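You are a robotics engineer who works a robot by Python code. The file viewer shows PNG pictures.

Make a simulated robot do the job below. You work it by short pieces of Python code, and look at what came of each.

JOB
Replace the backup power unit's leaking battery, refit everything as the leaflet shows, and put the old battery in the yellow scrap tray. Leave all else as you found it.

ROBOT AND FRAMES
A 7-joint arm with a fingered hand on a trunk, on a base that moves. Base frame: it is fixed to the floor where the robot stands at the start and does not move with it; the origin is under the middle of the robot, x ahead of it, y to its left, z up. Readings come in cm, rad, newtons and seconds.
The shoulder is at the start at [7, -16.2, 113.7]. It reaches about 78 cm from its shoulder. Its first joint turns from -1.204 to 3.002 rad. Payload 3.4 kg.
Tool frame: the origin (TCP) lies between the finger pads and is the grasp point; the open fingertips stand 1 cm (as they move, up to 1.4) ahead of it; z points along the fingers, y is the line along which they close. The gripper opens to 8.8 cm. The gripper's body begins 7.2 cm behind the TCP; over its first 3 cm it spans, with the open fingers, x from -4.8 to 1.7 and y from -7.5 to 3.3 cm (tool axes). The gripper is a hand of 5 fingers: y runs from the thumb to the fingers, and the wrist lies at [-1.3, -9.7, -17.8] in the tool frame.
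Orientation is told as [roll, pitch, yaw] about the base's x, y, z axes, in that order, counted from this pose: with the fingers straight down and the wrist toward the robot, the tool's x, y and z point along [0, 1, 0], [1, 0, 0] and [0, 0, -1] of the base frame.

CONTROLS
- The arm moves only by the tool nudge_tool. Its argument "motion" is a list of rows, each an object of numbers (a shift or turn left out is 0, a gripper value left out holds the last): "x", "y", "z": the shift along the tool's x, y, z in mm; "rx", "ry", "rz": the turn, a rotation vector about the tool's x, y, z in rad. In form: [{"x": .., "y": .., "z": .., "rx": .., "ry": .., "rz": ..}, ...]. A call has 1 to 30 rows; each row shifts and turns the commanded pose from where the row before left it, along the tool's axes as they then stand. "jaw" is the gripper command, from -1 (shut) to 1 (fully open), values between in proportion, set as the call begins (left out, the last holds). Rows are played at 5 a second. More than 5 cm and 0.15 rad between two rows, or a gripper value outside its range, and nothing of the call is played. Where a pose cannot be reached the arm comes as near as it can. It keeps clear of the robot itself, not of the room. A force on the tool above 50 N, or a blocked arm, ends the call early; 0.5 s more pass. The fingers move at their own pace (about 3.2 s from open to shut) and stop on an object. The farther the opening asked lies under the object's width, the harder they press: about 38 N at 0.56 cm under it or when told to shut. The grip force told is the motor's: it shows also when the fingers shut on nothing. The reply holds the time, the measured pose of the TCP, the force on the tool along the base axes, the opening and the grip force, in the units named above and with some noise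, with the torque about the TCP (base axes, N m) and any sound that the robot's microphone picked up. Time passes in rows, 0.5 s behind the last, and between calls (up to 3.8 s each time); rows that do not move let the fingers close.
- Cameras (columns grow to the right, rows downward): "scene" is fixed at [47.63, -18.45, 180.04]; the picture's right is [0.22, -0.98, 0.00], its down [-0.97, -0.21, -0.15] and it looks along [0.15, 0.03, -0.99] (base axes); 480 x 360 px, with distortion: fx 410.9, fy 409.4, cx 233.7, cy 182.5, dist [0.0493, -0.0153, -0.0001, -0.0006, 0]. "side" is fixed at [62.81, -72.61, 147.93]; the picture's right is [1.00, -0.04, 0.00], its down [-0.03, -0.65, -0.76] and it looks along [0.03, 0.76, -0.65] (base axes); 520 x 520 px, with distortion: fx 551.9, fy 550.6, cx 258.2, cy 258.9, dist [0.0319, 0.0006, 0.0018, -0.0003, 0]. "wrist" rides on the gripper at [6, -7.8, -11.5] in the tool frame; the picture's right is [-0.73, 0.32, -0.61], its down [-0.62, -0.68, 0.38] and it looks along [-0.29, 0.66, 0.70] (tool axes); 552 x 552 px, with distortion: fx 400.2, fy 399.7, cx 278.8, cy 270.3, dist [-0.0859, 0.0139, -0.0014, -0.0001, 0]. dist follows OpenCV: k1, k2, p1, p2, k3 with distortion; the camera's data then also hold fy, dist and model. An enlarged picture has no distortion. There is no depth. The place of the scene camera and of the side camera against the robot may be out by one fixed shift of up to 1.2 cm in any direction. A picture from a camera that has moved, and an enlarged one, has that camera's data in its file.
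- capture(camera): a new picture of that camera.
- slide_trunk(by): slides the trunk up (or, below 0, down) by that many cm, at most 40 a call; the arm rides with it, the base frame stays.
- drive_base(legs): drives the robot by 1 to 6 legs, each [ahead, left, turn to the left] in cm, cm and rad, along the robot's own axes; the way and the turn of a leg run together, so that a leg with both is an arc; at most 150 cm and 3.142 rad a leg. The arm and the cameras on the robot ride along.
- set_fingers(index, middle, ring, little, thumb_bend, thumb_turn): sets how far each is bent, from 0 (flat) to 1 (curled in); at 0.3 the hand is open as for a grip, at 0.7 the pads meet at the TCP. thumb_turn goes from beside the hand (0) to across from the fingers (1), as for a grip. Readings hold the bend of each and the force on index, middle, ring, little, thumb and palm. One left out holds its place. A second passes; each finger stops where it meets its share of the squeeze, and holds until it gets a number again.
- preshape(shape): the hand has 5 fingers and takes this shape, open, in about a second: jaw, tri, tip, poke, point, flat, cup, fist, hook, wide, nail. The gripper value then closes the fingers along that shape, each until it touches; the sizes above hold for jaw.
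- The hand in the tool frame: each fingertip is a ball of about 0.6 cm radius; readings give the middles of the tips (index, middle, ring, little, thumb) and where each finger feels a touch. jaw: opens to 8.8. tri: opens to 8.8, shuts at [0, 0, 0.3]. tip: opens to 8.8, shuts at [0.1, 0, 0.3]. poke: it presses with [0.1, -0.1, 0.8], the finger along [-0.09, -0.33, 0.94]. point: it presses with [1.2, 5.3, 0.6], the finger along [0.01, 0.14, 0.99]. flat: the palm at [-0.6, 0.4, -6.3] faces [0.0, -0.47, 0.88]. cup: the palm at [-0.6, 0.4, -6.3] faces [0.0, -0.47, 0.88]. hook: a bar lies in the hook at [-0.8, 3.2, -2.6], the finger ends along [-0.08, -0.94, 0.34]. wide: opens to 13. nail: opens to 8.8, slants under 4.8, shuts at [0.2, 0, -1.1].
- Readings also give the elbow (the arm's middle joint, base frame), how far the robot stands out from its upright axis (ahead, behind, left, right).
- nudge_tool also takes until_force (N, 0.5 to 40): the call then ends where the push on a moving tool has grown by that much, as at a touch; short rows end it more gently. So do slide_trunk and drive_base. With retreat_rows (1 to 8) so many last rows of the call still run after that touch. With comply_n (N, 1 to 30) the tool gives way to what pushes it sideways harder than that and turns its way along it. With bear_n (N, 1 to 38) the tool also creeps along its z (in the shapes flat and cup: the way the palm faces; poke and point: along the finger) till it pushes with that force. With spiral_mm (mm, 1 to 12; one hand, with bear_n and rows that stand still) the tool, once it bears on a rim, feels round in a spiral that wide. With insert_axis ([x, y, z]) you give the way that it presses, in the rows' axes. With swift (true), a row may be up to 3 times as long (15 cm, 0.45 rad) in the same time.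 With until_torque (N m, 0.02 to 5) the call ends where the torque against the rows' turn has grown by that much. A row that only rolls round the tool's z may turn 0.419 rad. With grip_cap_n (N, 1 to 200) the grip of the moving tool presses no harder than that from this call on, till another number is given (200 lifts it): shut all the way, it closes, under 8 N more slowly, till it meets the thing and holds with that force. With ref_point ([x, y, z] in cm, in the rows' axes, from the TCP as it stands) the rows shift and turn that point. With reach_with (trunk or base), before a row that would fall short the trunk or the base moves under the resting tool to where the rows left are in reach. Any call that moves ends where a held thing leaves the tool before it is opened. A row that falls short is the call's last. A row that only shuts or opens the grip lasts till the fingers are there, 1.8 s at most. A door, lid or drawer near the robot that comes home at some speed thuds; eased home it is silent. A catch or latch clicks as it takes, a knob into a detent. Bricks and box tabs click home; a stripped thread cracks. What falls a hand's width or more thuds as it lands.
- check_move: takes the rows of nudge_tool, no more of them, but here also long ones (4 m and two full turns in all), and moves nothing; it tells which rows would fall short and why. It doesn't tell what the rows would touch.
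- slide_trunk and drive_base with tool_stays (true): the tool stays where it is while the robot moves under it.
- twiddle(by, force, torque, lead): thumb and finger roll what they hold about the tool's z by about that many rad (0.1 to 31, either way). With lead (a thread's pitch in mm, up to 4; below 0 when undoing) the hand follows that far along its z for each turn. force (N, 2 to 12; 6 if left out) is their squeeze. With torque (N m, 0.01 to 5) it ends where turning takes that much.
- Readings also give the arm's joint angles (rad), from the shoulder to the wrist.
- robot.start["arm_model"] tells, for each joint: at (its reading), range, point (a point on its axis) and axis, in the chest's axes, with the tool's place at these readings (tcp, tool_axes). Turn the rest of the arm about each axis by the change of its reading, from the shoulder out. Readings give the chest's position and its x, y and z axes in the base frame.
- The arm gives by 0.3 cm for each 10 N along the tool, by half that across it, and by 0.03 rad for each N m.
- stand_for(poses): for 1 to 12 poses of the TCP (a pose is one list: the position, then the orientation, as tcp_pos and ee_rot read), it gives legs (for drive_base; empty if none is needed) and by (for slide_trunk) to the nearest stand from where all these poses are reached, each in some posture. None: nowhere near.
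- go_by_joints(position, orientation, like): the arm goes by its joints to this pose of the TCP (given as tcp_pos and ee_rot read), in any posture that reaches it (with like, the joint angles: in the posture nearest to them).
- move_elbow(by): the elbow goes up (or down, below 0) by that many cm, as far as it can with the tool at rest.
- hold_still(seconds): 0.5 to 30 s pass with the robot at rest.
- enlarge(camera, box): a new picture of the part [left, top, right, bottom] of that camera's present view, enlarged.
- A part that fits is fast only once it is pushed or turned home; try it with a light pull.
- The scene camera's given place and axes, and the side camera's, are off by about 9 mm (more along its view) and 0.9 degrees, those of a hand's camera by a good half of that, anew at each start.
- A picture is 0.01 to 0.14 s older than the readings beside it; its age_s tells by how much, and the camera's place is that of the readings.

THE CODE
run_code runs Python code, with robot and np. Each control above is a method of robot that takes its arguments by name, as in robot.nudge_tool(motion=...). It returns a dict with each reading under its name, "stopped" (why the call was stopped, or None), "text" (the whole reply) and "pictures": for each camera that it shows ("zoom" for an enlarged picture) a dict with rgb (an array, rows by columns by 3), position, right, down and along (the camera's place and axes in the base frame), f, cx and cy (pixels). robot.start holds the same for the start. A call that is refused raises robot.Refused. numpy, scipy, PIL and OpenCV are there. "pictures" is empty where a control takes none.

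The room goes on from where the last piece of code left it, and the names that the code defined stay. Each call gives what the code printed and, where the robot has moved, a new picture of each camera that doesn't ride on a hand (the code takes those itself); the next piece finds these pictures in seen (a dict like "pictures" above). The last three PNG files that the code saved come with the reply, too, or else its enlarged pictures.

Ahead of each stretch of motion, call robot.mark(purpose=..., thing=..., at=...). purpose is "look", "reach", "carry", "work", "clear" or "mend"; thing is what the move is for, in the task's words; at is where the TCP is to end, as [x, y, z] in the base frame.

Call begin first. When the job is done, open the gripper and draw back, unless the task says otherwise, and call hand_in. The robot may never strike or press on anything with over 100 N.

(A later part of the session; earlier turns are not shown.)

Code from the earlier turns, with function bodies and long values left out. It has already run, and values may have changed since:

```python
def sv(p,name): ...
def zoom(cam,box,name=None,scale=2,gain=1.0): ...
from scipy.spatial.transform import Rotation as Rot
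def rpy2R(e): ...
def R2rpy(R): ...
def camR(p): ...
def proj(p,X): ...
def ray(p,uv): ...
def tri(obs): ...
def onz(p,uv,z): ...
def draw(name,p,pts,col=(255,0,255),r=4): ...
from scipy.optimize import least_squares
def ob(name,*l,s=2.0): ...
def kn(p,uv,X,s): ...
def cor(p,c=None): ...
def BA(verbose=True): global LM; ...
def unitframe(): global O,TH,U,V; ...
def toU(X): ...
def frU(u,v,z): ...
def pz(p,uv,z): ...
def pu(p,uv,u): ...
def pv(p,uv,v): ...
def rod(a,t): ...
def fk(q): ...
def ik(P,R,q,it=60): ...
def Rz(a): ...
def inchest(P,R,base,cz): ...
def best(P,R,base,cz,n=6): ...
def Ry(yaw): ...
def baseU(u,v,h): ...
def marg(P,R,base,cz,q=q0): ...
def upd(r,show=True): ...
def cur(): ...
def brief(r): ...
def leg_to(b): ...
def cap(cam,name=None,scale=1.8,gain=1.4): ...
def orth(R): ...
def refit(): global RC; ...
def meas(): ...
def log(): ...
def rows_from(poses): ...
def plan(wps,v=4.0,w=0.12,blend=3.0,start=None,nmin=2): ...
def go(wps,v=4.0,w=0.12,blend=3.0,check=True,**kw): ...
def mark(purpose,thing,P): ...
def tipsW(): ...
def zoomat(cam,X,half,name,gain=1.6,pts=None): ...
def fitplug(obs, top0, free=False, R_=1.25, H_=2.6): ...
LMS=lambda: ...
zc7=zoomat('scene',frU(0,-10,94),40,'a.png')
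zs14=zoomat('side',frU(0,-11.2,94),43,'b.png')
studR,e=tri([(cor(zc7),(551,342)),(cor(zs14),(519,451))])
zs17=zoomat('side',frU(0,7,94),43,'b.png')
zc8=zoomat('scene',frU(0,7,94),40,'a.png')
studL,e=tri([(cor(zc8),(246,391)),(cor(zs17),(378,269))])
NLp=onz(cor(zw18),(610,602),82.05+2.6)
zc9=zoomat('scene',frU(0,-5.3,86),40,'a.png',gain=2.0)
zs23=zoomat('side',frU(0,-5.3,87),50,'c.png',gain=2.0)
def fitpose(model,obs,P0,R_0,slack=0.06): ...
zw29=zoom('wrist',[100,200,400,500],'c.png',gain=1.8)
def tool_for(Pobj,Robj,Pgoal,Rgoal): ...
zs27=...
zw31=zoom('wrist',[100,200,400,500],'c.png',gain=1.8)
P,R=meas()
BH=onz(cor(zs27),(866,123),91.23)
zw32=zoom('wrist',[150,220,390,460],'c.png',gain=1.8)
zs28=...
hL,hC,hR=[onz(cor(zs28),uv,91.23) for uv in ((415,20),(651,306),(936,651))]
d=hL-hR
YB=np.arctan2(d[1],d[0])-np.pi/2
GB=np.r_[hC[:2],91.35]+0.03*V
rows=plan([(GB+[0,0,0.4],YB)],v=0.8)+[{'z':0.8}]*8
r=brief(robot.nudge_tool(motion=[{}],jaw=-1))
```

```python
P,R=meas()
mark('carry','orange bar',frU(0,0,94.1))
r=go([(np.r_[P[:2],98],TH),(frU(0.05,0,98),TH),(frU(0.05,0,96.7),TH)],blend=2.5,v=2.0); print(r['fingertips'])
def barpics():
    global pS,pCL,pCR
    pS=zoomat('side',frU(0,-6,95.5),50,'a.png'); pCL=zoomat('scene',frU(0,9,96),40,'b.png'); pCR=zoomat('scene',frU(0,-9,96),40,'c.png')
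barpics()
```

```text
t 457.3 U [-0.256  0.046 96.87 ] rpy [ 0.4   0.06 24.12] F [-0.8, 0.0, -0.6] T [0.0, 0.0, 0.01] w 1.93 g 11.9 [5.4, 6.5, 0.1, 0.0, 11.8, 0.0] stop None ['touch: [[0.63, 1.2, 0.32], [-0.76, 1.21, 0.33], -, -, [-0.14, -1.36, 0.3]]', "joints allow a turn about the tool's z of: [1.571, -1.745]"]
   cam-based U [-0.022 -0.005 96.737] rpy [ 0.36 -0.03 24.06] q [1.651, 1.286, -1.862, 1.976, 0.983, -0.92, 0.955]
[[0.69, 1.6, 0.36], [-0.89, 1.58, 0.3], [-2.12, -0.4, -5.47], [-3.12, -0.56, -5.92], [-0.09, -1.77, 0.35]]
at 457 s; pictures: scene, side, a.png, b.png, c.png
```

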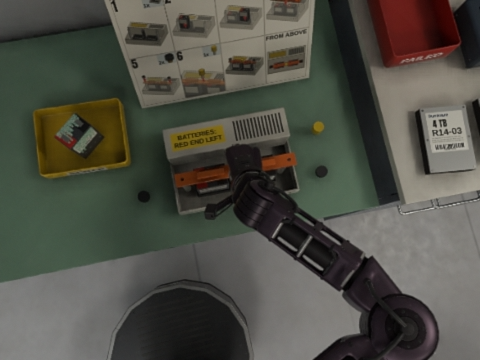

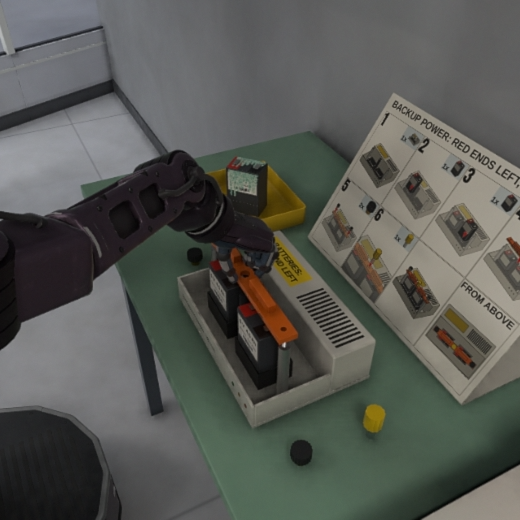

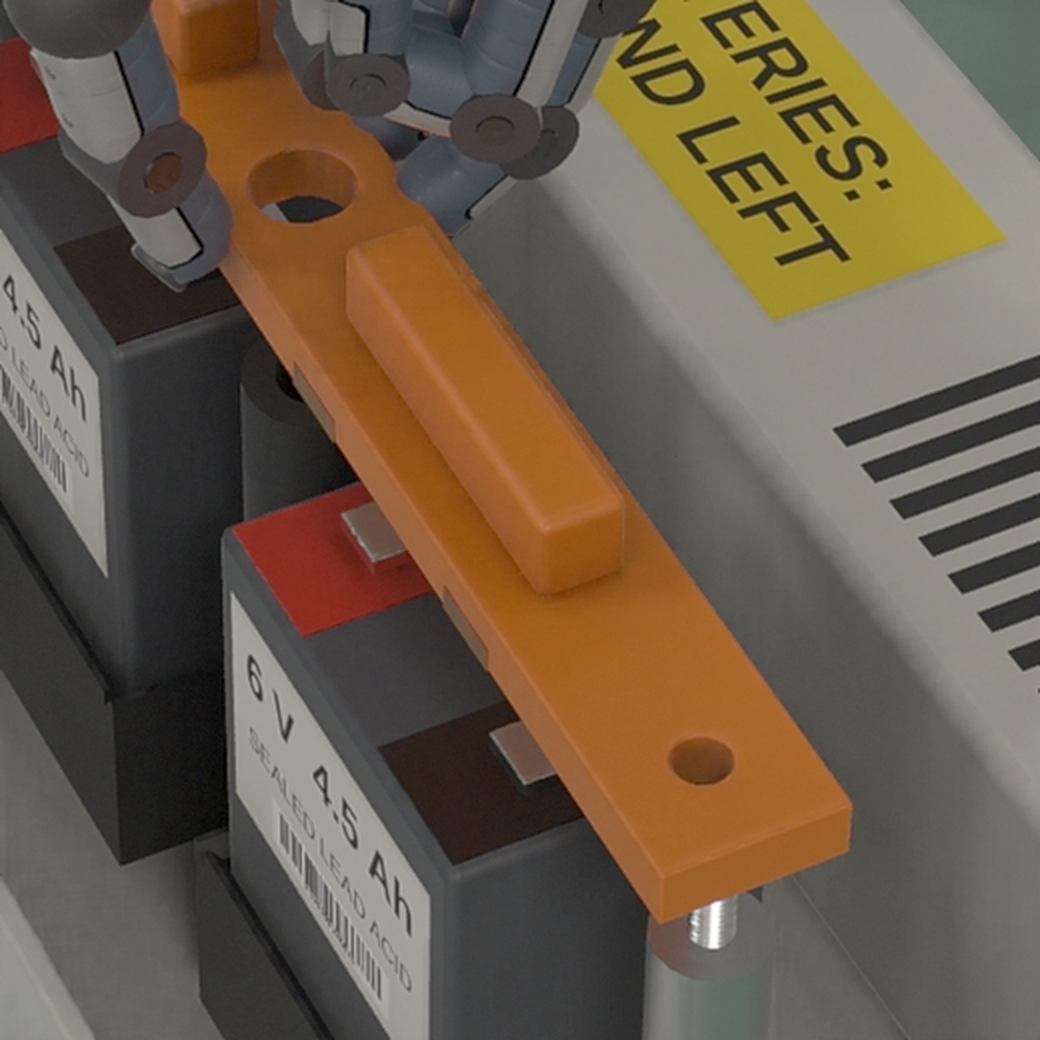

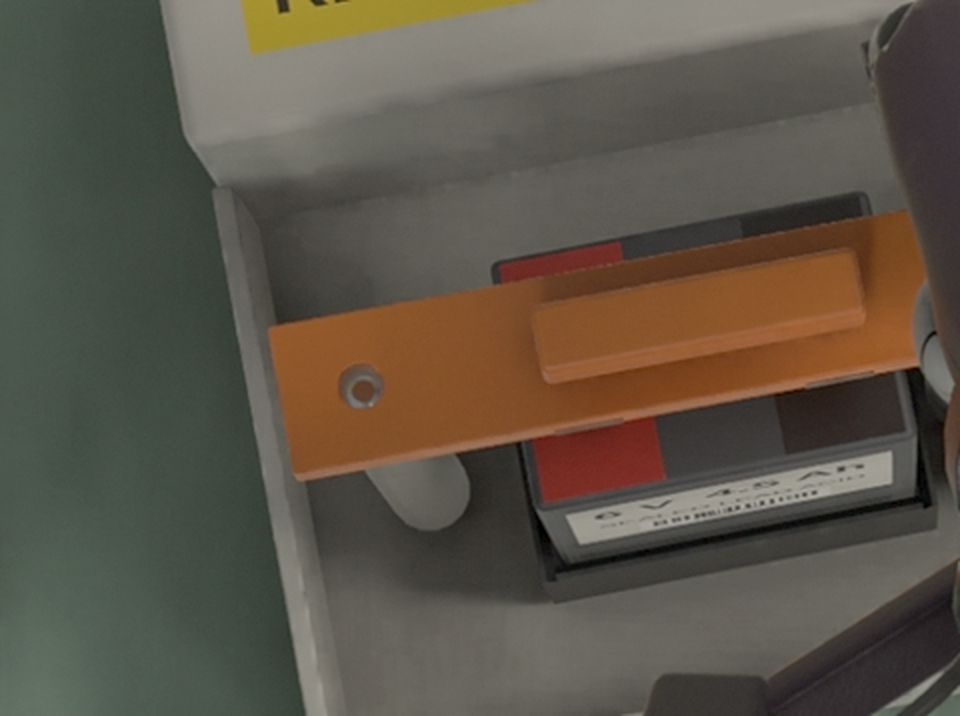

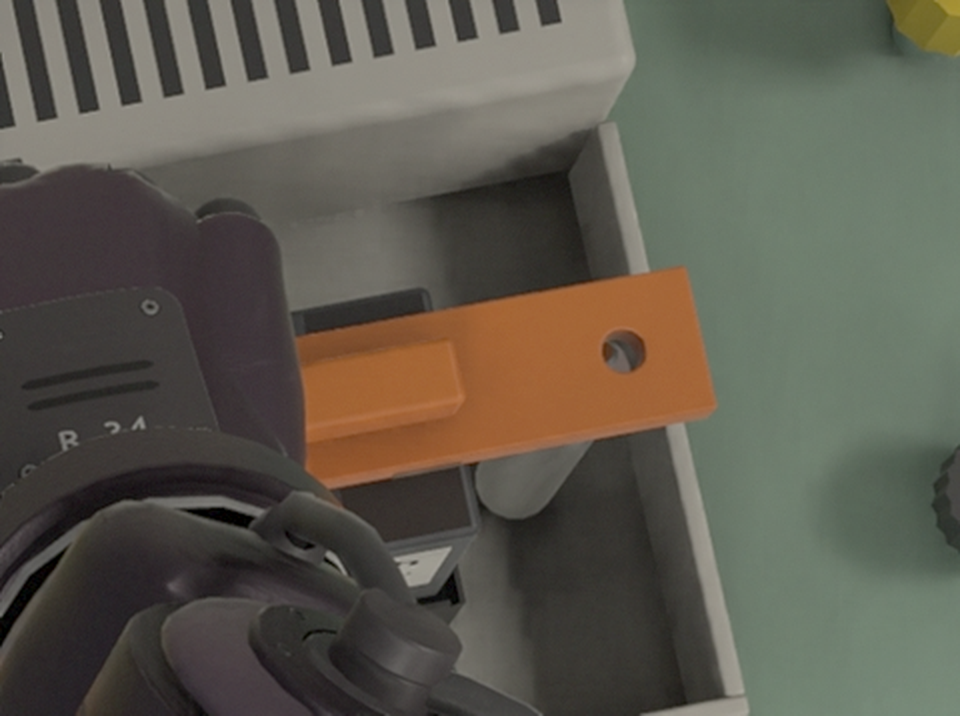

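```python
BAR={'hC':(0,0,0),'hL':(11.18,0,0),'hR':(-11.18,0,0),'NR':(-12.56,-1.27,0),'FR':(-12.56,1.27,0),'NL':(12.56,-1.27,0),'FL':(12.56,1.27,0),'NRb':(-12.56,-1.27,0.8)}
def barfit(o):
    Pb,Rb=fitpose(BAR,o,frU(0,0,96),Ry(TH))
    print('C',toU(Pb),'rot(x=v,y=u,z)',np.degrees(Rot.from_matrix(Ry(TH).T@Rb).as_rotvec()),'holes bottom',toU(Pb+Rb@[11.18,0,0.8]),toU(Pb+Rb@[-11.18,0,0.8])); return Pb,Rb
def O_(p,**k): return [(p,n,uv) for n,uv in k.items()]
Pb,Rb=barfit(O_(pS,hC=(301,186),hR=(701,760),NR=(661,877),FR=(852,806),NRb=(659,924))+O_(pCL,hL=(361,386),FL=(268,327),NL=(294,473))+O_(pCR,hR=(624,351),FR=(685,267),NR=(717,406)))
print(toU(studL),toU(studR))
print('post tops',[toU(x) for x in (tri([(cor(zc9),(824,231)),(cor(zs23),(741,527))])[0],tri([(cor(zc9),(216,349)),(cor(zs28),(255,387))])[0])])
_=barfit(O_(zs14,hR=(521,512),NR=(478,641),FR=(691,558),NRb=(477,695))+O_(zs17,hC=(759,866),NL=(246,300),FL=(429,248))+O_(zc8,hC=(868,279),FL=(159,348),NL=(184,488))+O_(zc7,FR=(603,266),NR=(634,401)))
pw=zoom('wrist',[0,130,260,390],'c.png',gain=1.8); draw('c.png',cor(pw),[Pb+Rb@np.array(v) for v in BAR.values()]+[studL]+LMS())
```

```text
fit rms 1.14 wrist offs [0. 0. 0.]
C [-0.287 -0.131 96.673] rot(x=v,y=u,z) [0.014 1.272 0.235] holes bottom [-0.241 11.064 96.121] [ -0.333 -11.291  95.625]
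[-0.02  11.152 95.077] [ -0.002 -11.144  94.982]
post tops [array([ -0.023, -11.192,  93.083]), array([-0.015, -0.004, 93.053])]
fit rms 0.98 wrist offs [0. 0. 0.]
C [ 0.02   0.037 94.002] rot(x=v,y=u,z) [ 0.345 -0.076 -0.264] holes bottom [-0.036 11.216 93.188] [  0.067 -11.143  93.217]
at 457 s; pictures: c.png
```

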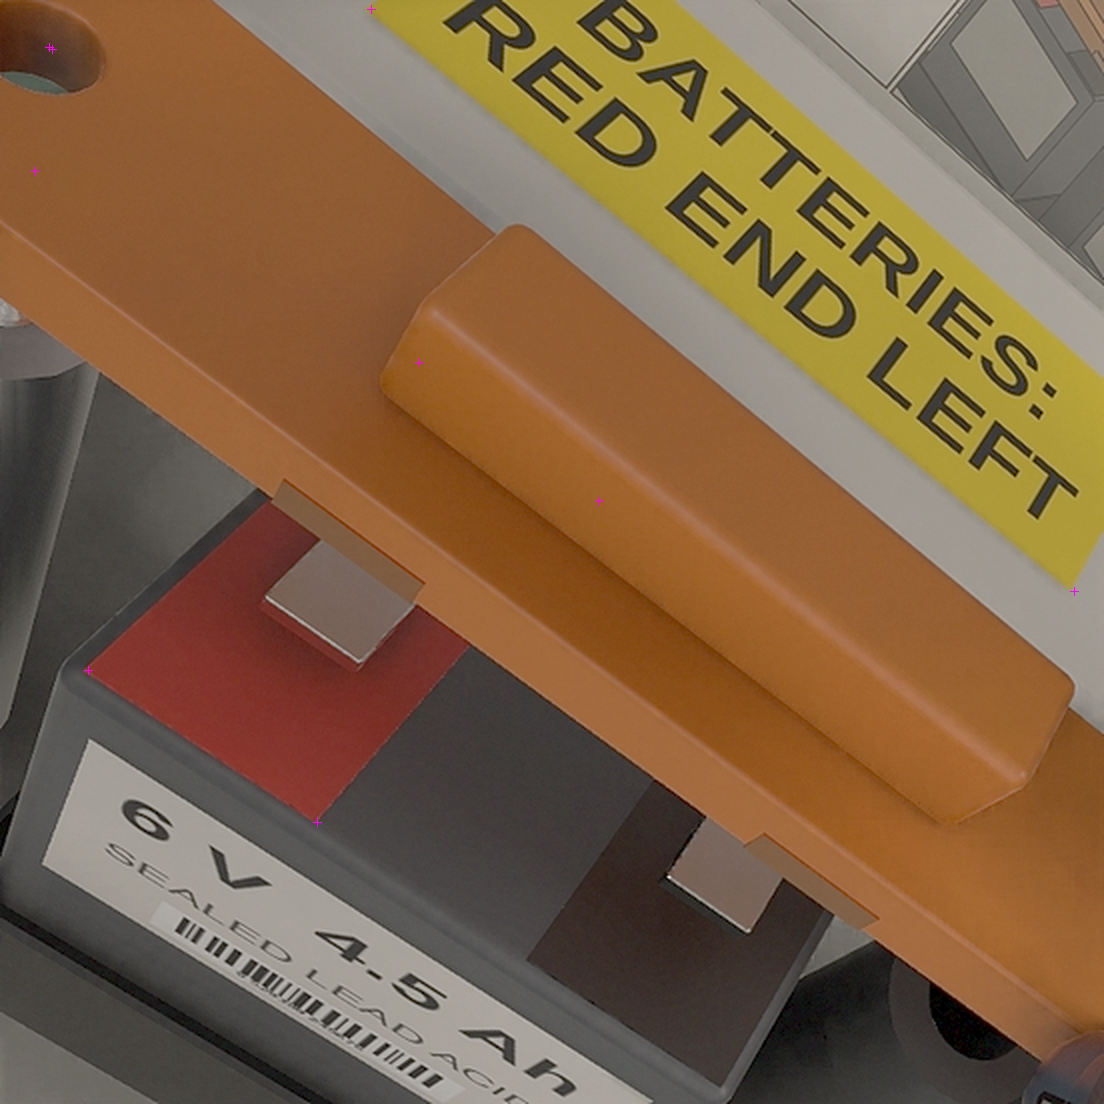

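```python
tp,te=tool_for(Pb,Rb,frU(-0.012,0,96.2),Ry(TH)); print(toU(tp),np.degrees(te))
r=go([(tp,te)],v=0.4)
barpics()
```

```text
[ 0.252  0.129 96.261] [-0.915 -0.04  24.296]
t 458.4 U [ 0.251  0.345 96.4  ] rpy [-0.8  -0.17 24.12] F [-0.7, -0.5, -1.1] T [-0.01, 0.01, 0.02] w 1.93 g 12.3 [5.3, 6.6, 0.0, 0.0, 11.9, 0.0] stop None ['touch: [[0.74, 1.18, 0.33], [-0.81, 1.17, 0.25], -, -, [-0.05, -1.4, 0.31]]', "joints allow a turn about the tool's z of: [1.571, -1.745]"]
   cam-based U [ 0.274  0.191 96.357] rpy [-0.86 -0.18 24.12] q [1.637, 1.265, -1.864, 1.967, 0.949, -0.925, 0.976]
at 458 s; pictures: scene, side, a.png, b.png, c.png
```

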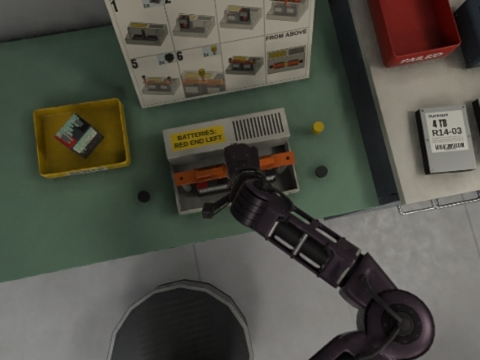

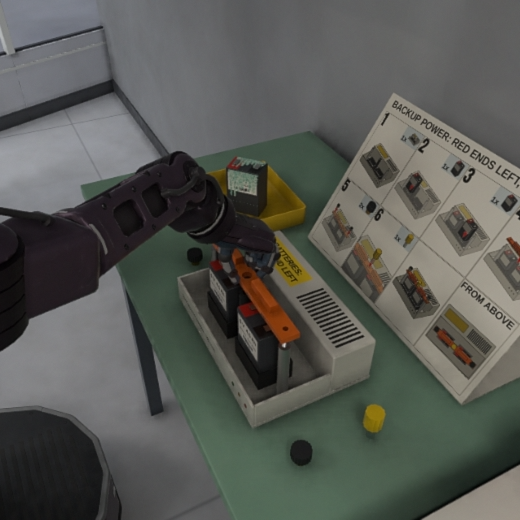

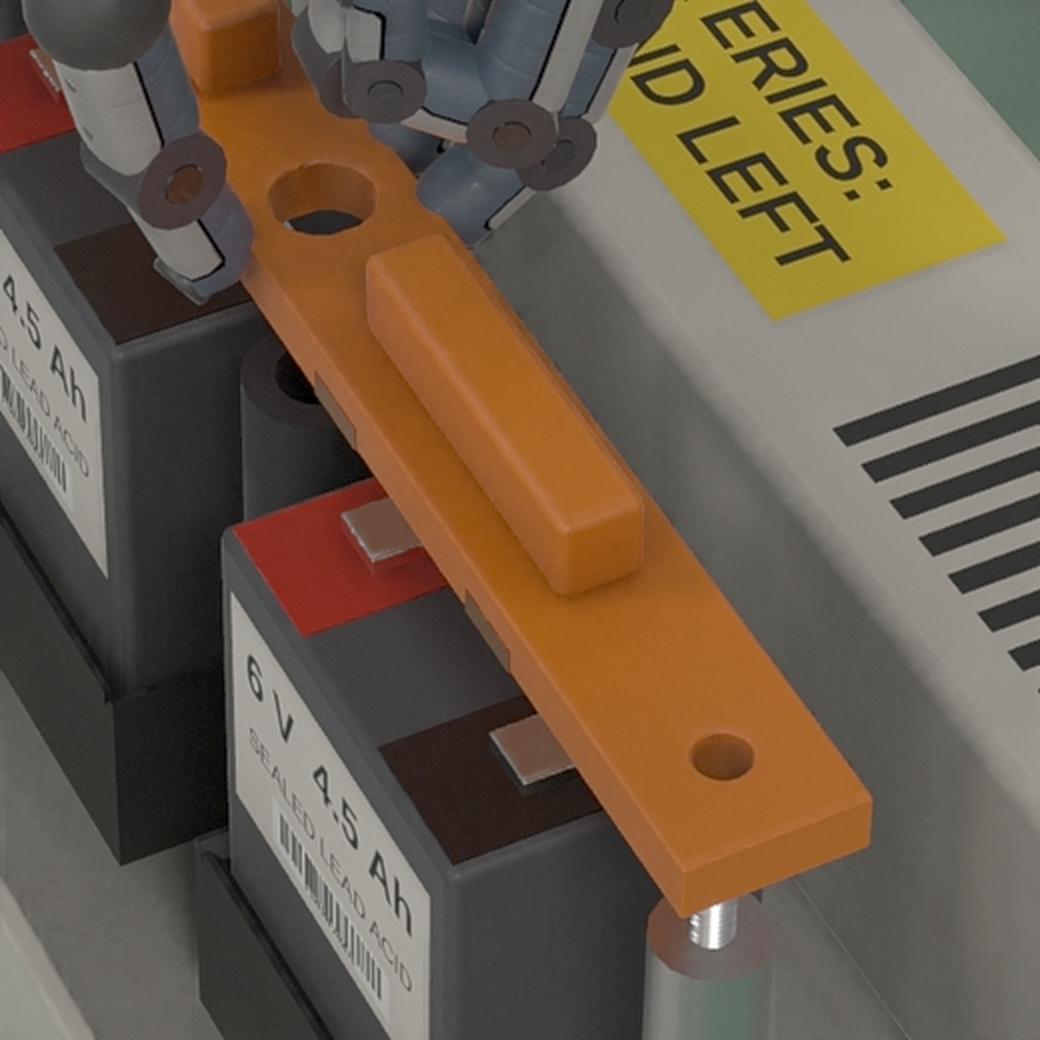

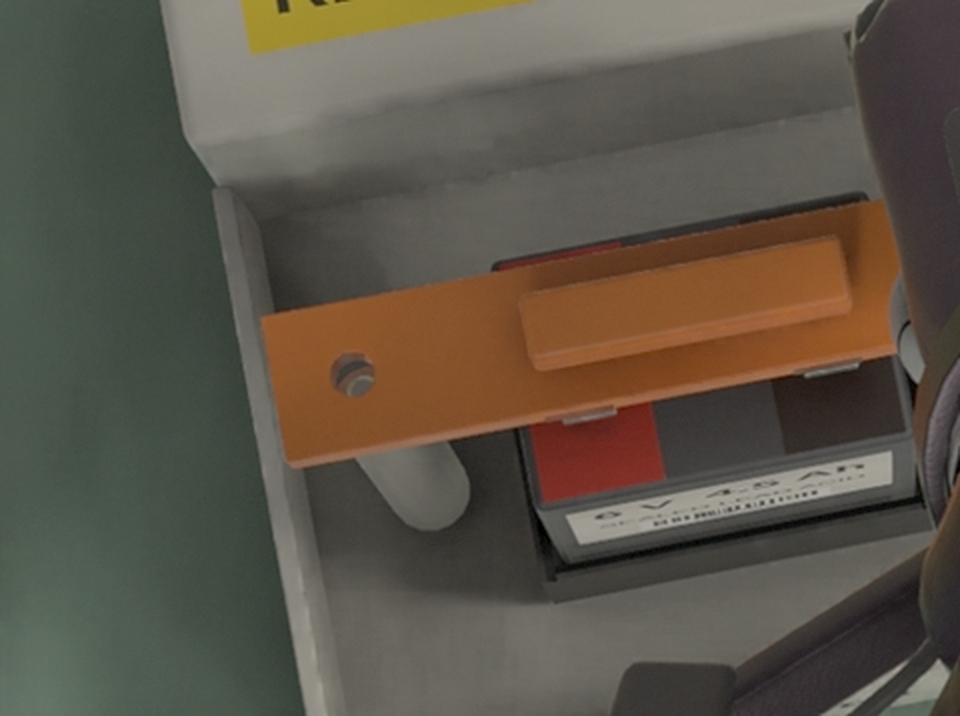

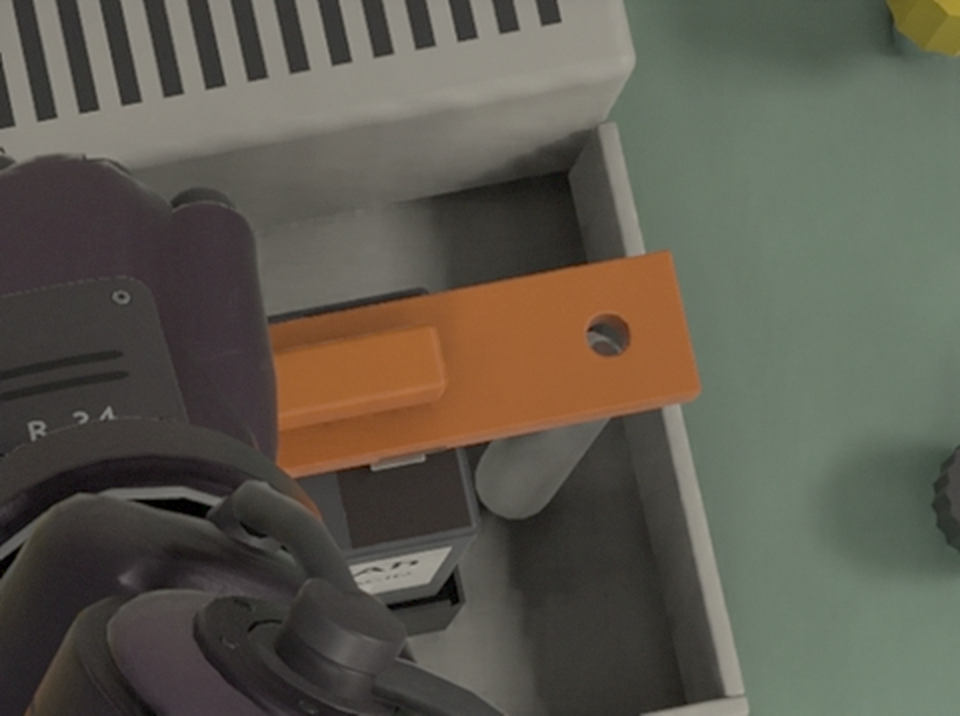

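```python
Pb,Rb=barfit(O_(pS,hC=(321,198),hR=(722,756),NR=(683,872),FR=(873,801),NRb=(680,919))+O_(pCL,hL=(353,375),FL=(261,316),NL=(287,461))+O_(pCR,hR=(608,335),FR=(669,251),NR=(701,390)))
e=frU(-0.012,0,0)-Pb; P,R=meas(); et=R.T@np.r_[e[:2],0]*10; print(et)
if np.abs(et).max()<1.6:
    r=brief(robot.nudge_tool(motion=[{'x':float(et[0]),'y':float(et[1]),'z':0.7},{'z':1.0}]+[{'z':1.2}]*6+[{'z':1.8}]*6+[{'z':1.0}]*7,until_force=4)); log()
    barpics()
```

```text
fit rms 1.23 wrist offs [0. 0. 0.]
C [ 0.076  0.027 96.186] rot(x=v,y=u,z) [0.116 0.212 0.15 ] holes bottom [ 0.103 11.21  95.427] [  0.045 -11.15   95.344]
[-0.267 -0.875  0.001]
t 462.9 U [ 0.126  0.335 94.28 ] rpy [-0.8  -0.17 24.12] F [0.1, 0.7, 0.1] T [-0.03, 0.01, -0.01] w 1.95 g 11.9 [6.1, 6.3, 0.0, 0.0, 12.2, 0.0] stop stopped in row 20: the force on the tool changed by as much as was asked; the commanded pose now lies on the row's line, as far along as the tool got ['touch: [[0.69, 1.26, 0.27], [-0.66, 1.12, 0.45], -, -, [0.01, -1.36, 0.38]]', "joints allow a turn about the tool's z of: [1.745, -1.92]", "stopped in row 20: the force on the tool changed by as much as was asked; the commanded pose now lies on the row's line, as far along as the tool got"]
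   cam-based U [ 0.062 -0.136 94.28 ] rpy [-0.87 -0.2  24.03] q [1.578, 1.258, -1.873, 1.953, 0.887, -0.881, 1.014]
at 463 s; pictures: scene, side, a.png, b.png, c.png
```

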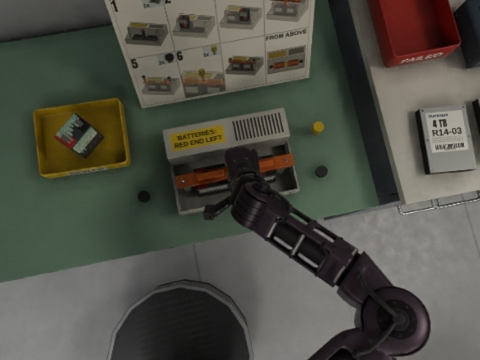

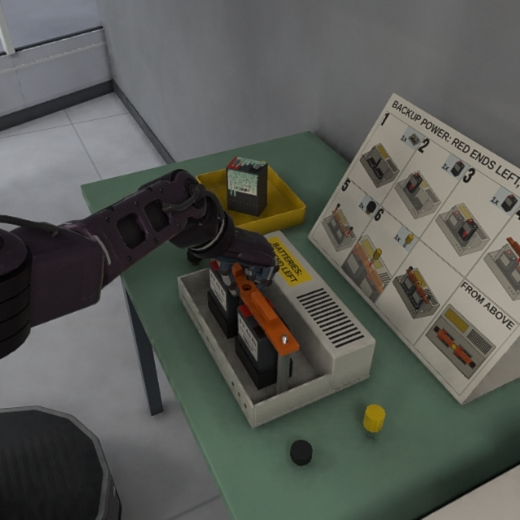

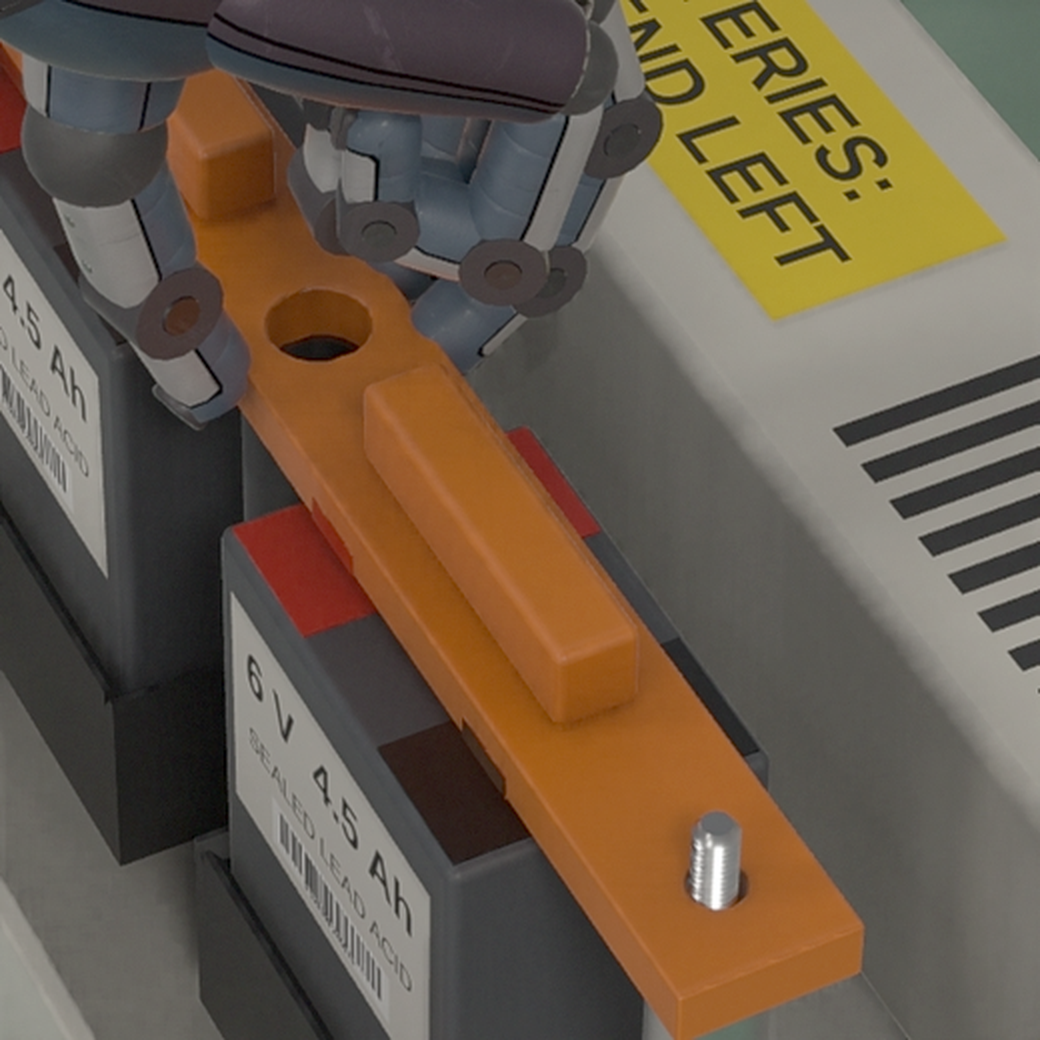

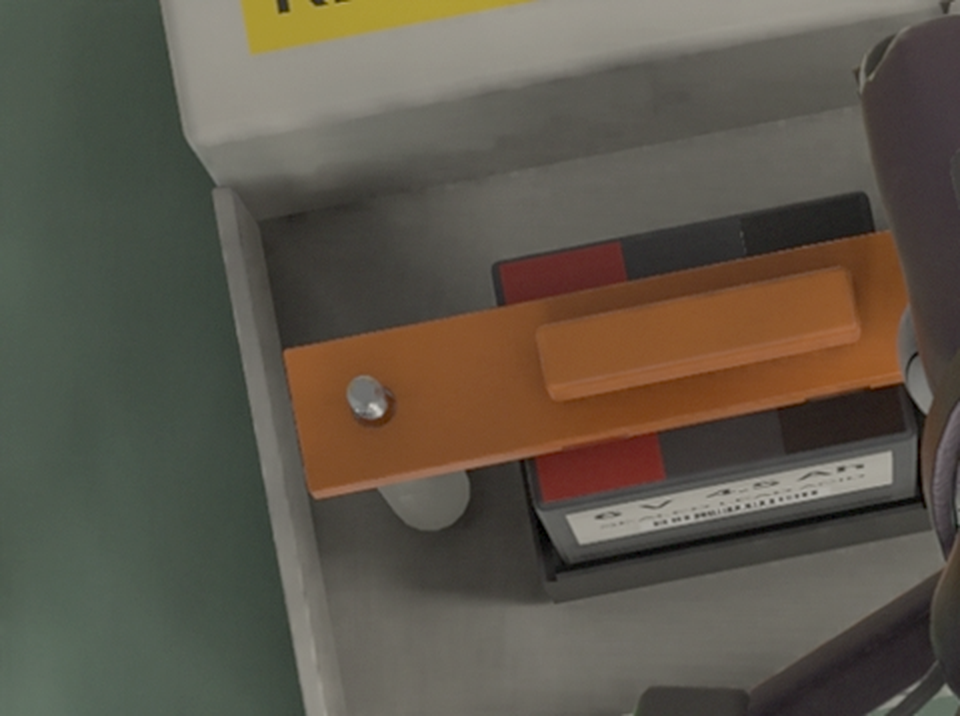

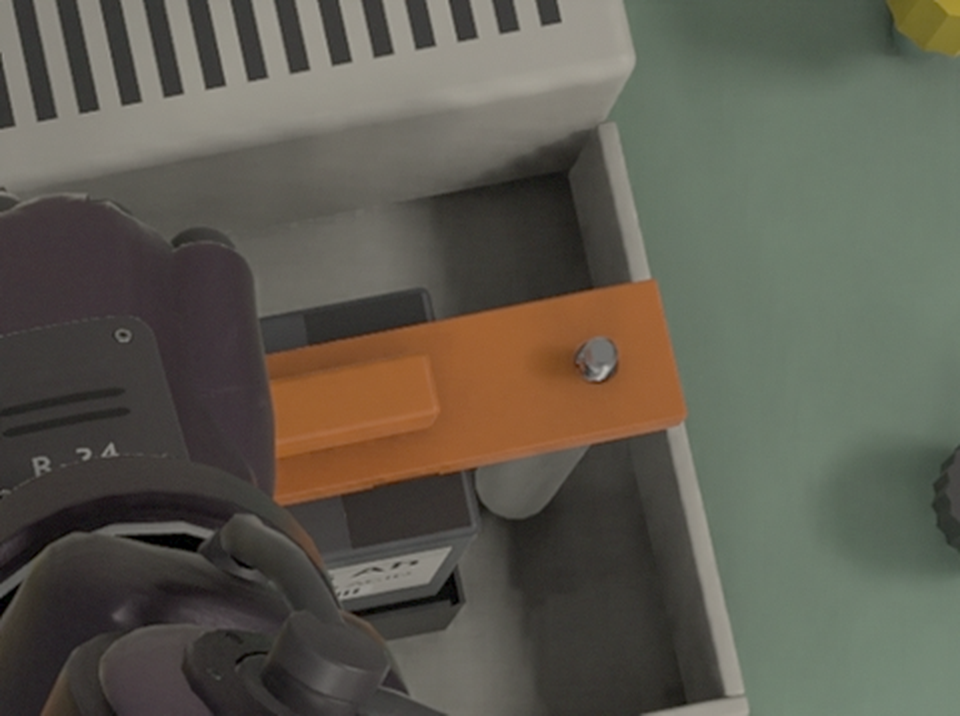

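```python
P,R=meas()
mark('clear','orange bar',P+[0,0,5])
r=brief(robot.nudge_tool(motion=[{}],jaw=-0.05)); log()
nl2=onz(cor(zs17),(129,445),84.65); print(toU(nl2),toU(NLp))
GNL=np.r_[(nl2[:2]+NLp[:2])/2,84.2]
mark('reach','left nut',GNL)
r=go([(np.r_[P[:2],99],TH),(np.r_[GNL[:2],99],TH+0.1),(GNL+[0,0,3.2],TH+0.1)],blend=3,v=3.5)
r=brief(robot.preshape(shape='tip')); log()
zw34=zoom('wrist',[150,260,370,480],'c.png',gain=1.8); draw('c.png',cor(zw34),[np.r_[GNL[:2],84.65]])
zs30=zoomat('side',frU(0,0,94),75,'b.png',pts=[LM['barNL'],LM['barNR']])
```

```text
t 464.5 U [ 0.169  0.36  94.23 ] rpy [-0.8  -0.17 24.12] F [-0.5, 0.0, 0.1] T [0.04, -0.02, 0.02] w 4.24 g 0.0 [0.0, 0.0, 0.0, 0.0, 0.0, 0.0] stop None ['mean force: [-0.26, 0.09, 0.15]', "joints allow a turn about the tool's z of: [1.745, -1.92]"]
   cam-based U [ 0.107 -0.109 94.239] rpy [-0.86 -0.2  24.03] q [1.578, 1.257, -1.873, 1.951, 0.887, -0.881, 1.016]
[-0.2   21.432 84.65 ] [-0.314 21.613 84.65 ]
t 467.5 U [-0.218 21.945 87.3  ] rpy [-0.23  0.29 29.85] F [0.7, -0.3, -0.8] T [0.0, 0.01, 0.0] w 4.26 g 0.1 [0.0, 0.0, 0.0, 0.1, 0.0, 0.0] stop None ["joints allow a turn about the tool's z of: [1.92, -0.873]"]
   cam-based U [-0.241 21.775 87.289] rpy [-0.09  0.37 29.96] q [1.384, 0.67, -1.876, 1.936, 0.585, -1.133, 1.538]
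t 468.4 U [-0.213 21.932 87.33 ] rpy [-0.23  0.29 29.85] F [-0.2, -0.4, -0.5] T [-0.01, 0.02, 0.03] w 7.7 g 0.0 [0.0, 0.1, 0.1, 0.0, 0.0, 0.0] stop None []
   cam-based U [-0.231 21.759 87.314] rpy [-0.09  0.33 29.94] q [1.384, 0.67, -1.874, 1.937, 0.583, -1.133, 1.538]
at 469 s; pictures: scene, side, c.png, b.png
```

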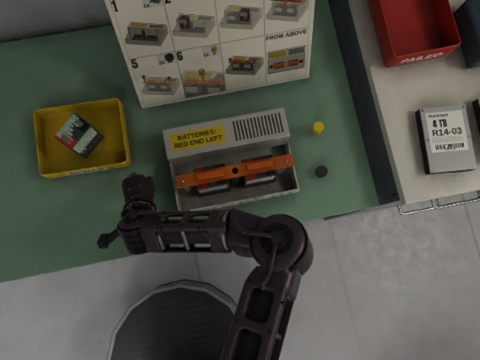

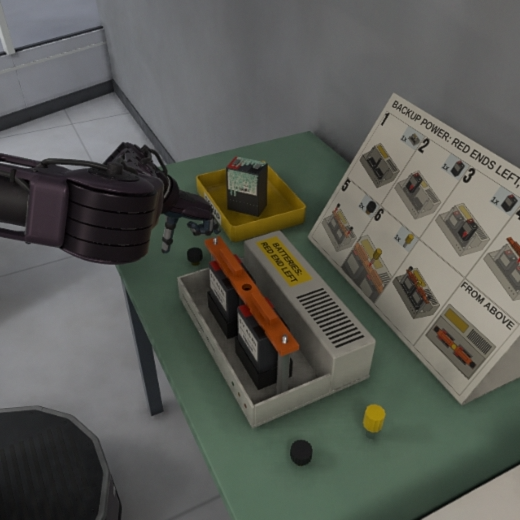

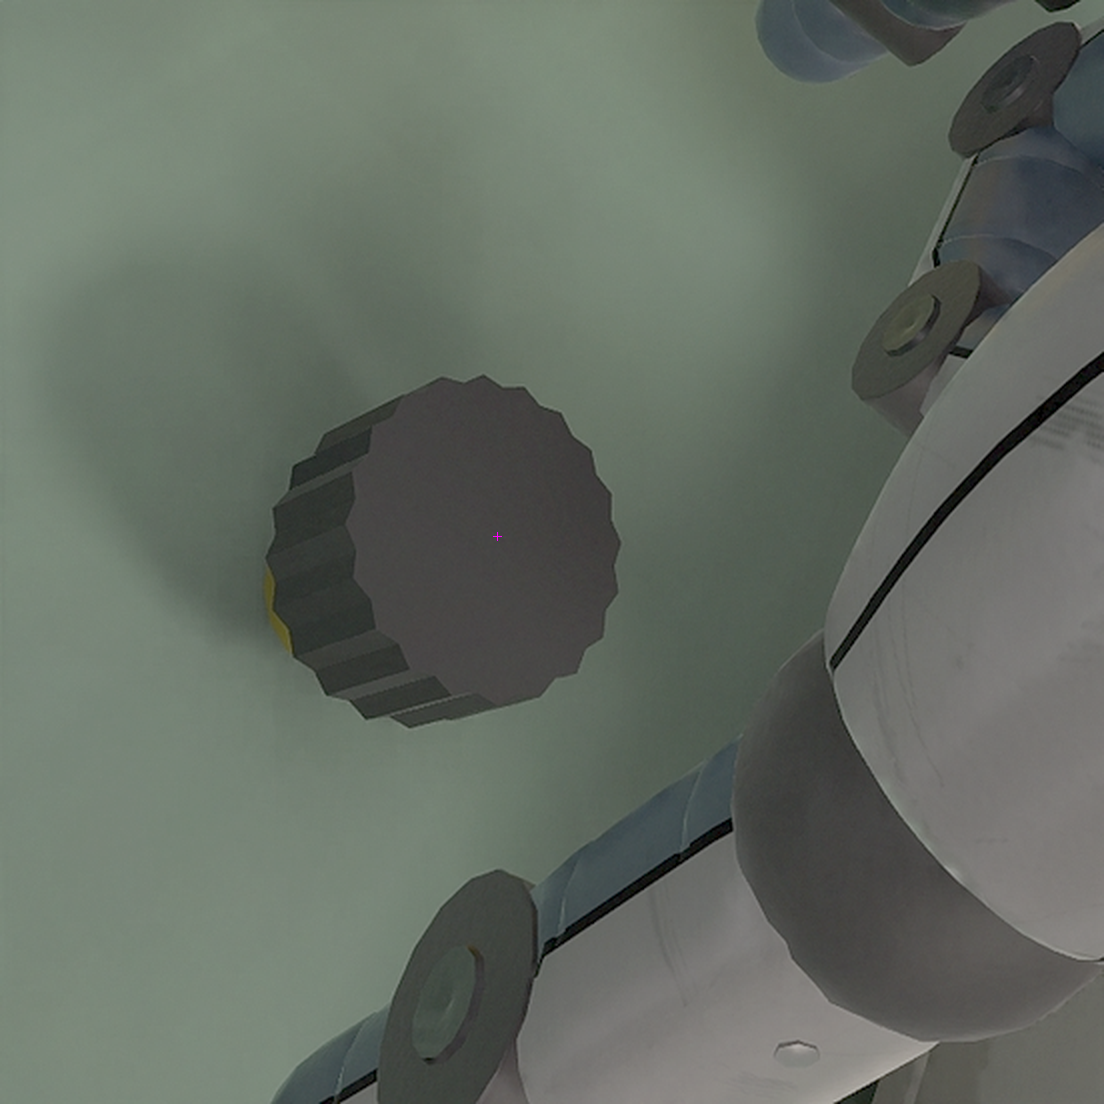

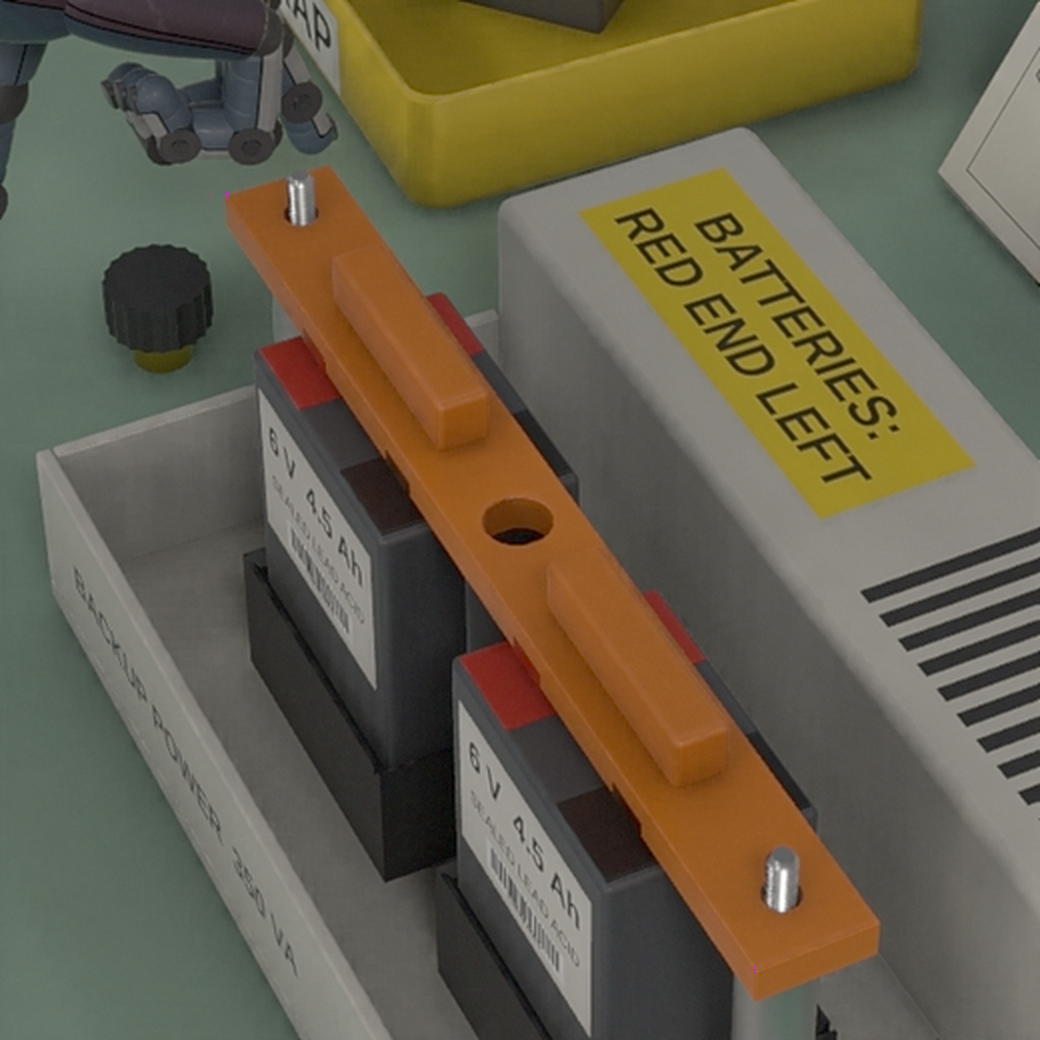

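```python
NUTR=1.4
def fitnut(obs,top0,R_=None,H_=1.6,tilt=True,slack=0.1):
    def model(x):
        Rr=Rot.from_rotvec([x[3],x[4],0]).as_matrix(); a=x[5]+np.arange(20)*np.pi/10; r_=R_ or x[6]
        ring=np.c_[r_*np.cos(a),r_*np.sin(a),0*a]
        return [x[:3]+ring@Rr.T,x[:3]+(ring-[0,0,x[7]])@Rr.T,x[:3]+np.array([[0,0,-2.6]])@Rr.T,x[None,:3]],Rr
    cs=[cor(p) for p,_,_ in obs]
    def res(x):
        M,_=model(x); r=[]
        for c,(p,uv,k) in zip(cs,obs):
            d=proj(c,M[k]+(x[8:11] if p['cam']=='wrist' else 0))-uv; r+=list(d[np.argmin((d**2).sum(1))])
        return np.r_[r,x[8:11]/slack,(x[6]-1.4),(x[7]-H_)*(300 if tilt else 1),x[3:5]*(0 if tilt else 3000),(x[2]-top0[2])*(0 if R_ else 30)]
    b=min((least_squares(res,np.r_[top0,0,0,a,1.4,H_,0,0,0],loss='soft_l1') for a in np.linspace(0,np.pi/10,4,endpoint=False)),key=lambda s:s.cost)
    M,Rr=model(b.x); ax=Rr[:,2]; print('rms',np.sqrt((b.fun**2).mean()).round(2),b.x[6:],'top',toU(b.x[:3]),'bottom',toU(M[2][0]),'tilt u,v',np.degrees([ax@U,ax@V]),'phase',np.degrees(b.x[5])%18); return b.x[:3],M[2][0],ax
def K_(p,k,*l): return [(p,uv,k) for uv in l]
o=K_(zw34,0,(404,395),(442,377),(484,375),(525,387),(562,413),(592,449),(612,494),(621,543),(618,593),(603,638),(577,674),(540,697),(452,695),(410,669),(376,630),(354,580),(346,526),(352,473),(373,428))+K_(zw34,1,(293,465),(273,508),(266,557),(273,608),(294,655),(326,694),(366,719),(410,728),(323,434))
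top,bot,ax=fitnut(o,onz(cor(zw34),(484,540),84.65),tilt=False)
P,R=meas(); print(R.T@(top-P))
GNL=np.r_[top[:2],top[2]-0.45]
r=go([(GNL,TH+0.1)],v=0.9,jaw=-0.1,grip_cap_n=8)
zw35=zoom('wrist',[150,220,390,460],'a.png',gain=1.8)
r=brief(robot.nudge_tool(motion=[{}],jaw=-1)); log(); print(r['fingertips'])
zw36=zoom('wrist',[150,220,390,460],'c.png',gain=1.8)
```

```text
rms 0.68 [ 1.39   1.392  0.    -0.    -0.   ] top [-0.286 21.586 84.65 ] bottom [-0.286 21.587 82.05 ] tilt u,v [-0.002 -0.004] phase 5.781449643224187
[-0.163 -0.057  2.664]
t 470.3 U [-0.373 21.818 84.17 ] rpy [ 0.29 -0.17 29.85] F [-0.8, -0.1, 1.3] T [-0.05, 0.03, 0.05] w 3.96 g 0.0 [0.1, 0.1, 0.1, 0.0, 0.0, 0.0] stop None ["joints allow a turn about the tool's z of: [2.094, -0.873]"]
   cam-based U [-0.395 21.587 84.1  ] rpy [ 0.2  -0.3  29.89] q [1.304, 0.66, -1.881, 1.881, 0.494, -1.087, 1.562]
t 471.9 U [-0.364 21.814 84.16 ] rpy [ 0.29 -0.29 29.85] F [0.7, 0.2, 0.1] T [0.02, 0.01, 0.01] w 2.46 g 8.5 [7.0, 0.0, 0.1, 0.0, 7.0, 0.0] stop None ['mean force: [0.03, 0.25, 0.22]', 'touch: [[-0.01, 1.45, 0.35], -, -, -, [0.0, -1.34, 0.21]]', "joints allow a turn about the tool's z of: [2.094, -0.873]"]
   cam-based U [-0.389 21.571 84.102] rpy [ 0.2  -0.31 29.88] q [1.304, 0.66, -1.881, 1.88, 0.494, -1.087, 1.562]
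[[0.04, 1.7, 0.31], [-0.68, -0.29, -4.45], [-2.12, -0.52, -4.98], [-3.0, -0.6, -5.61], [0.03, -1.8, 0.22]]
at 472 s; pictures: scene, side, a.png, c.png
```

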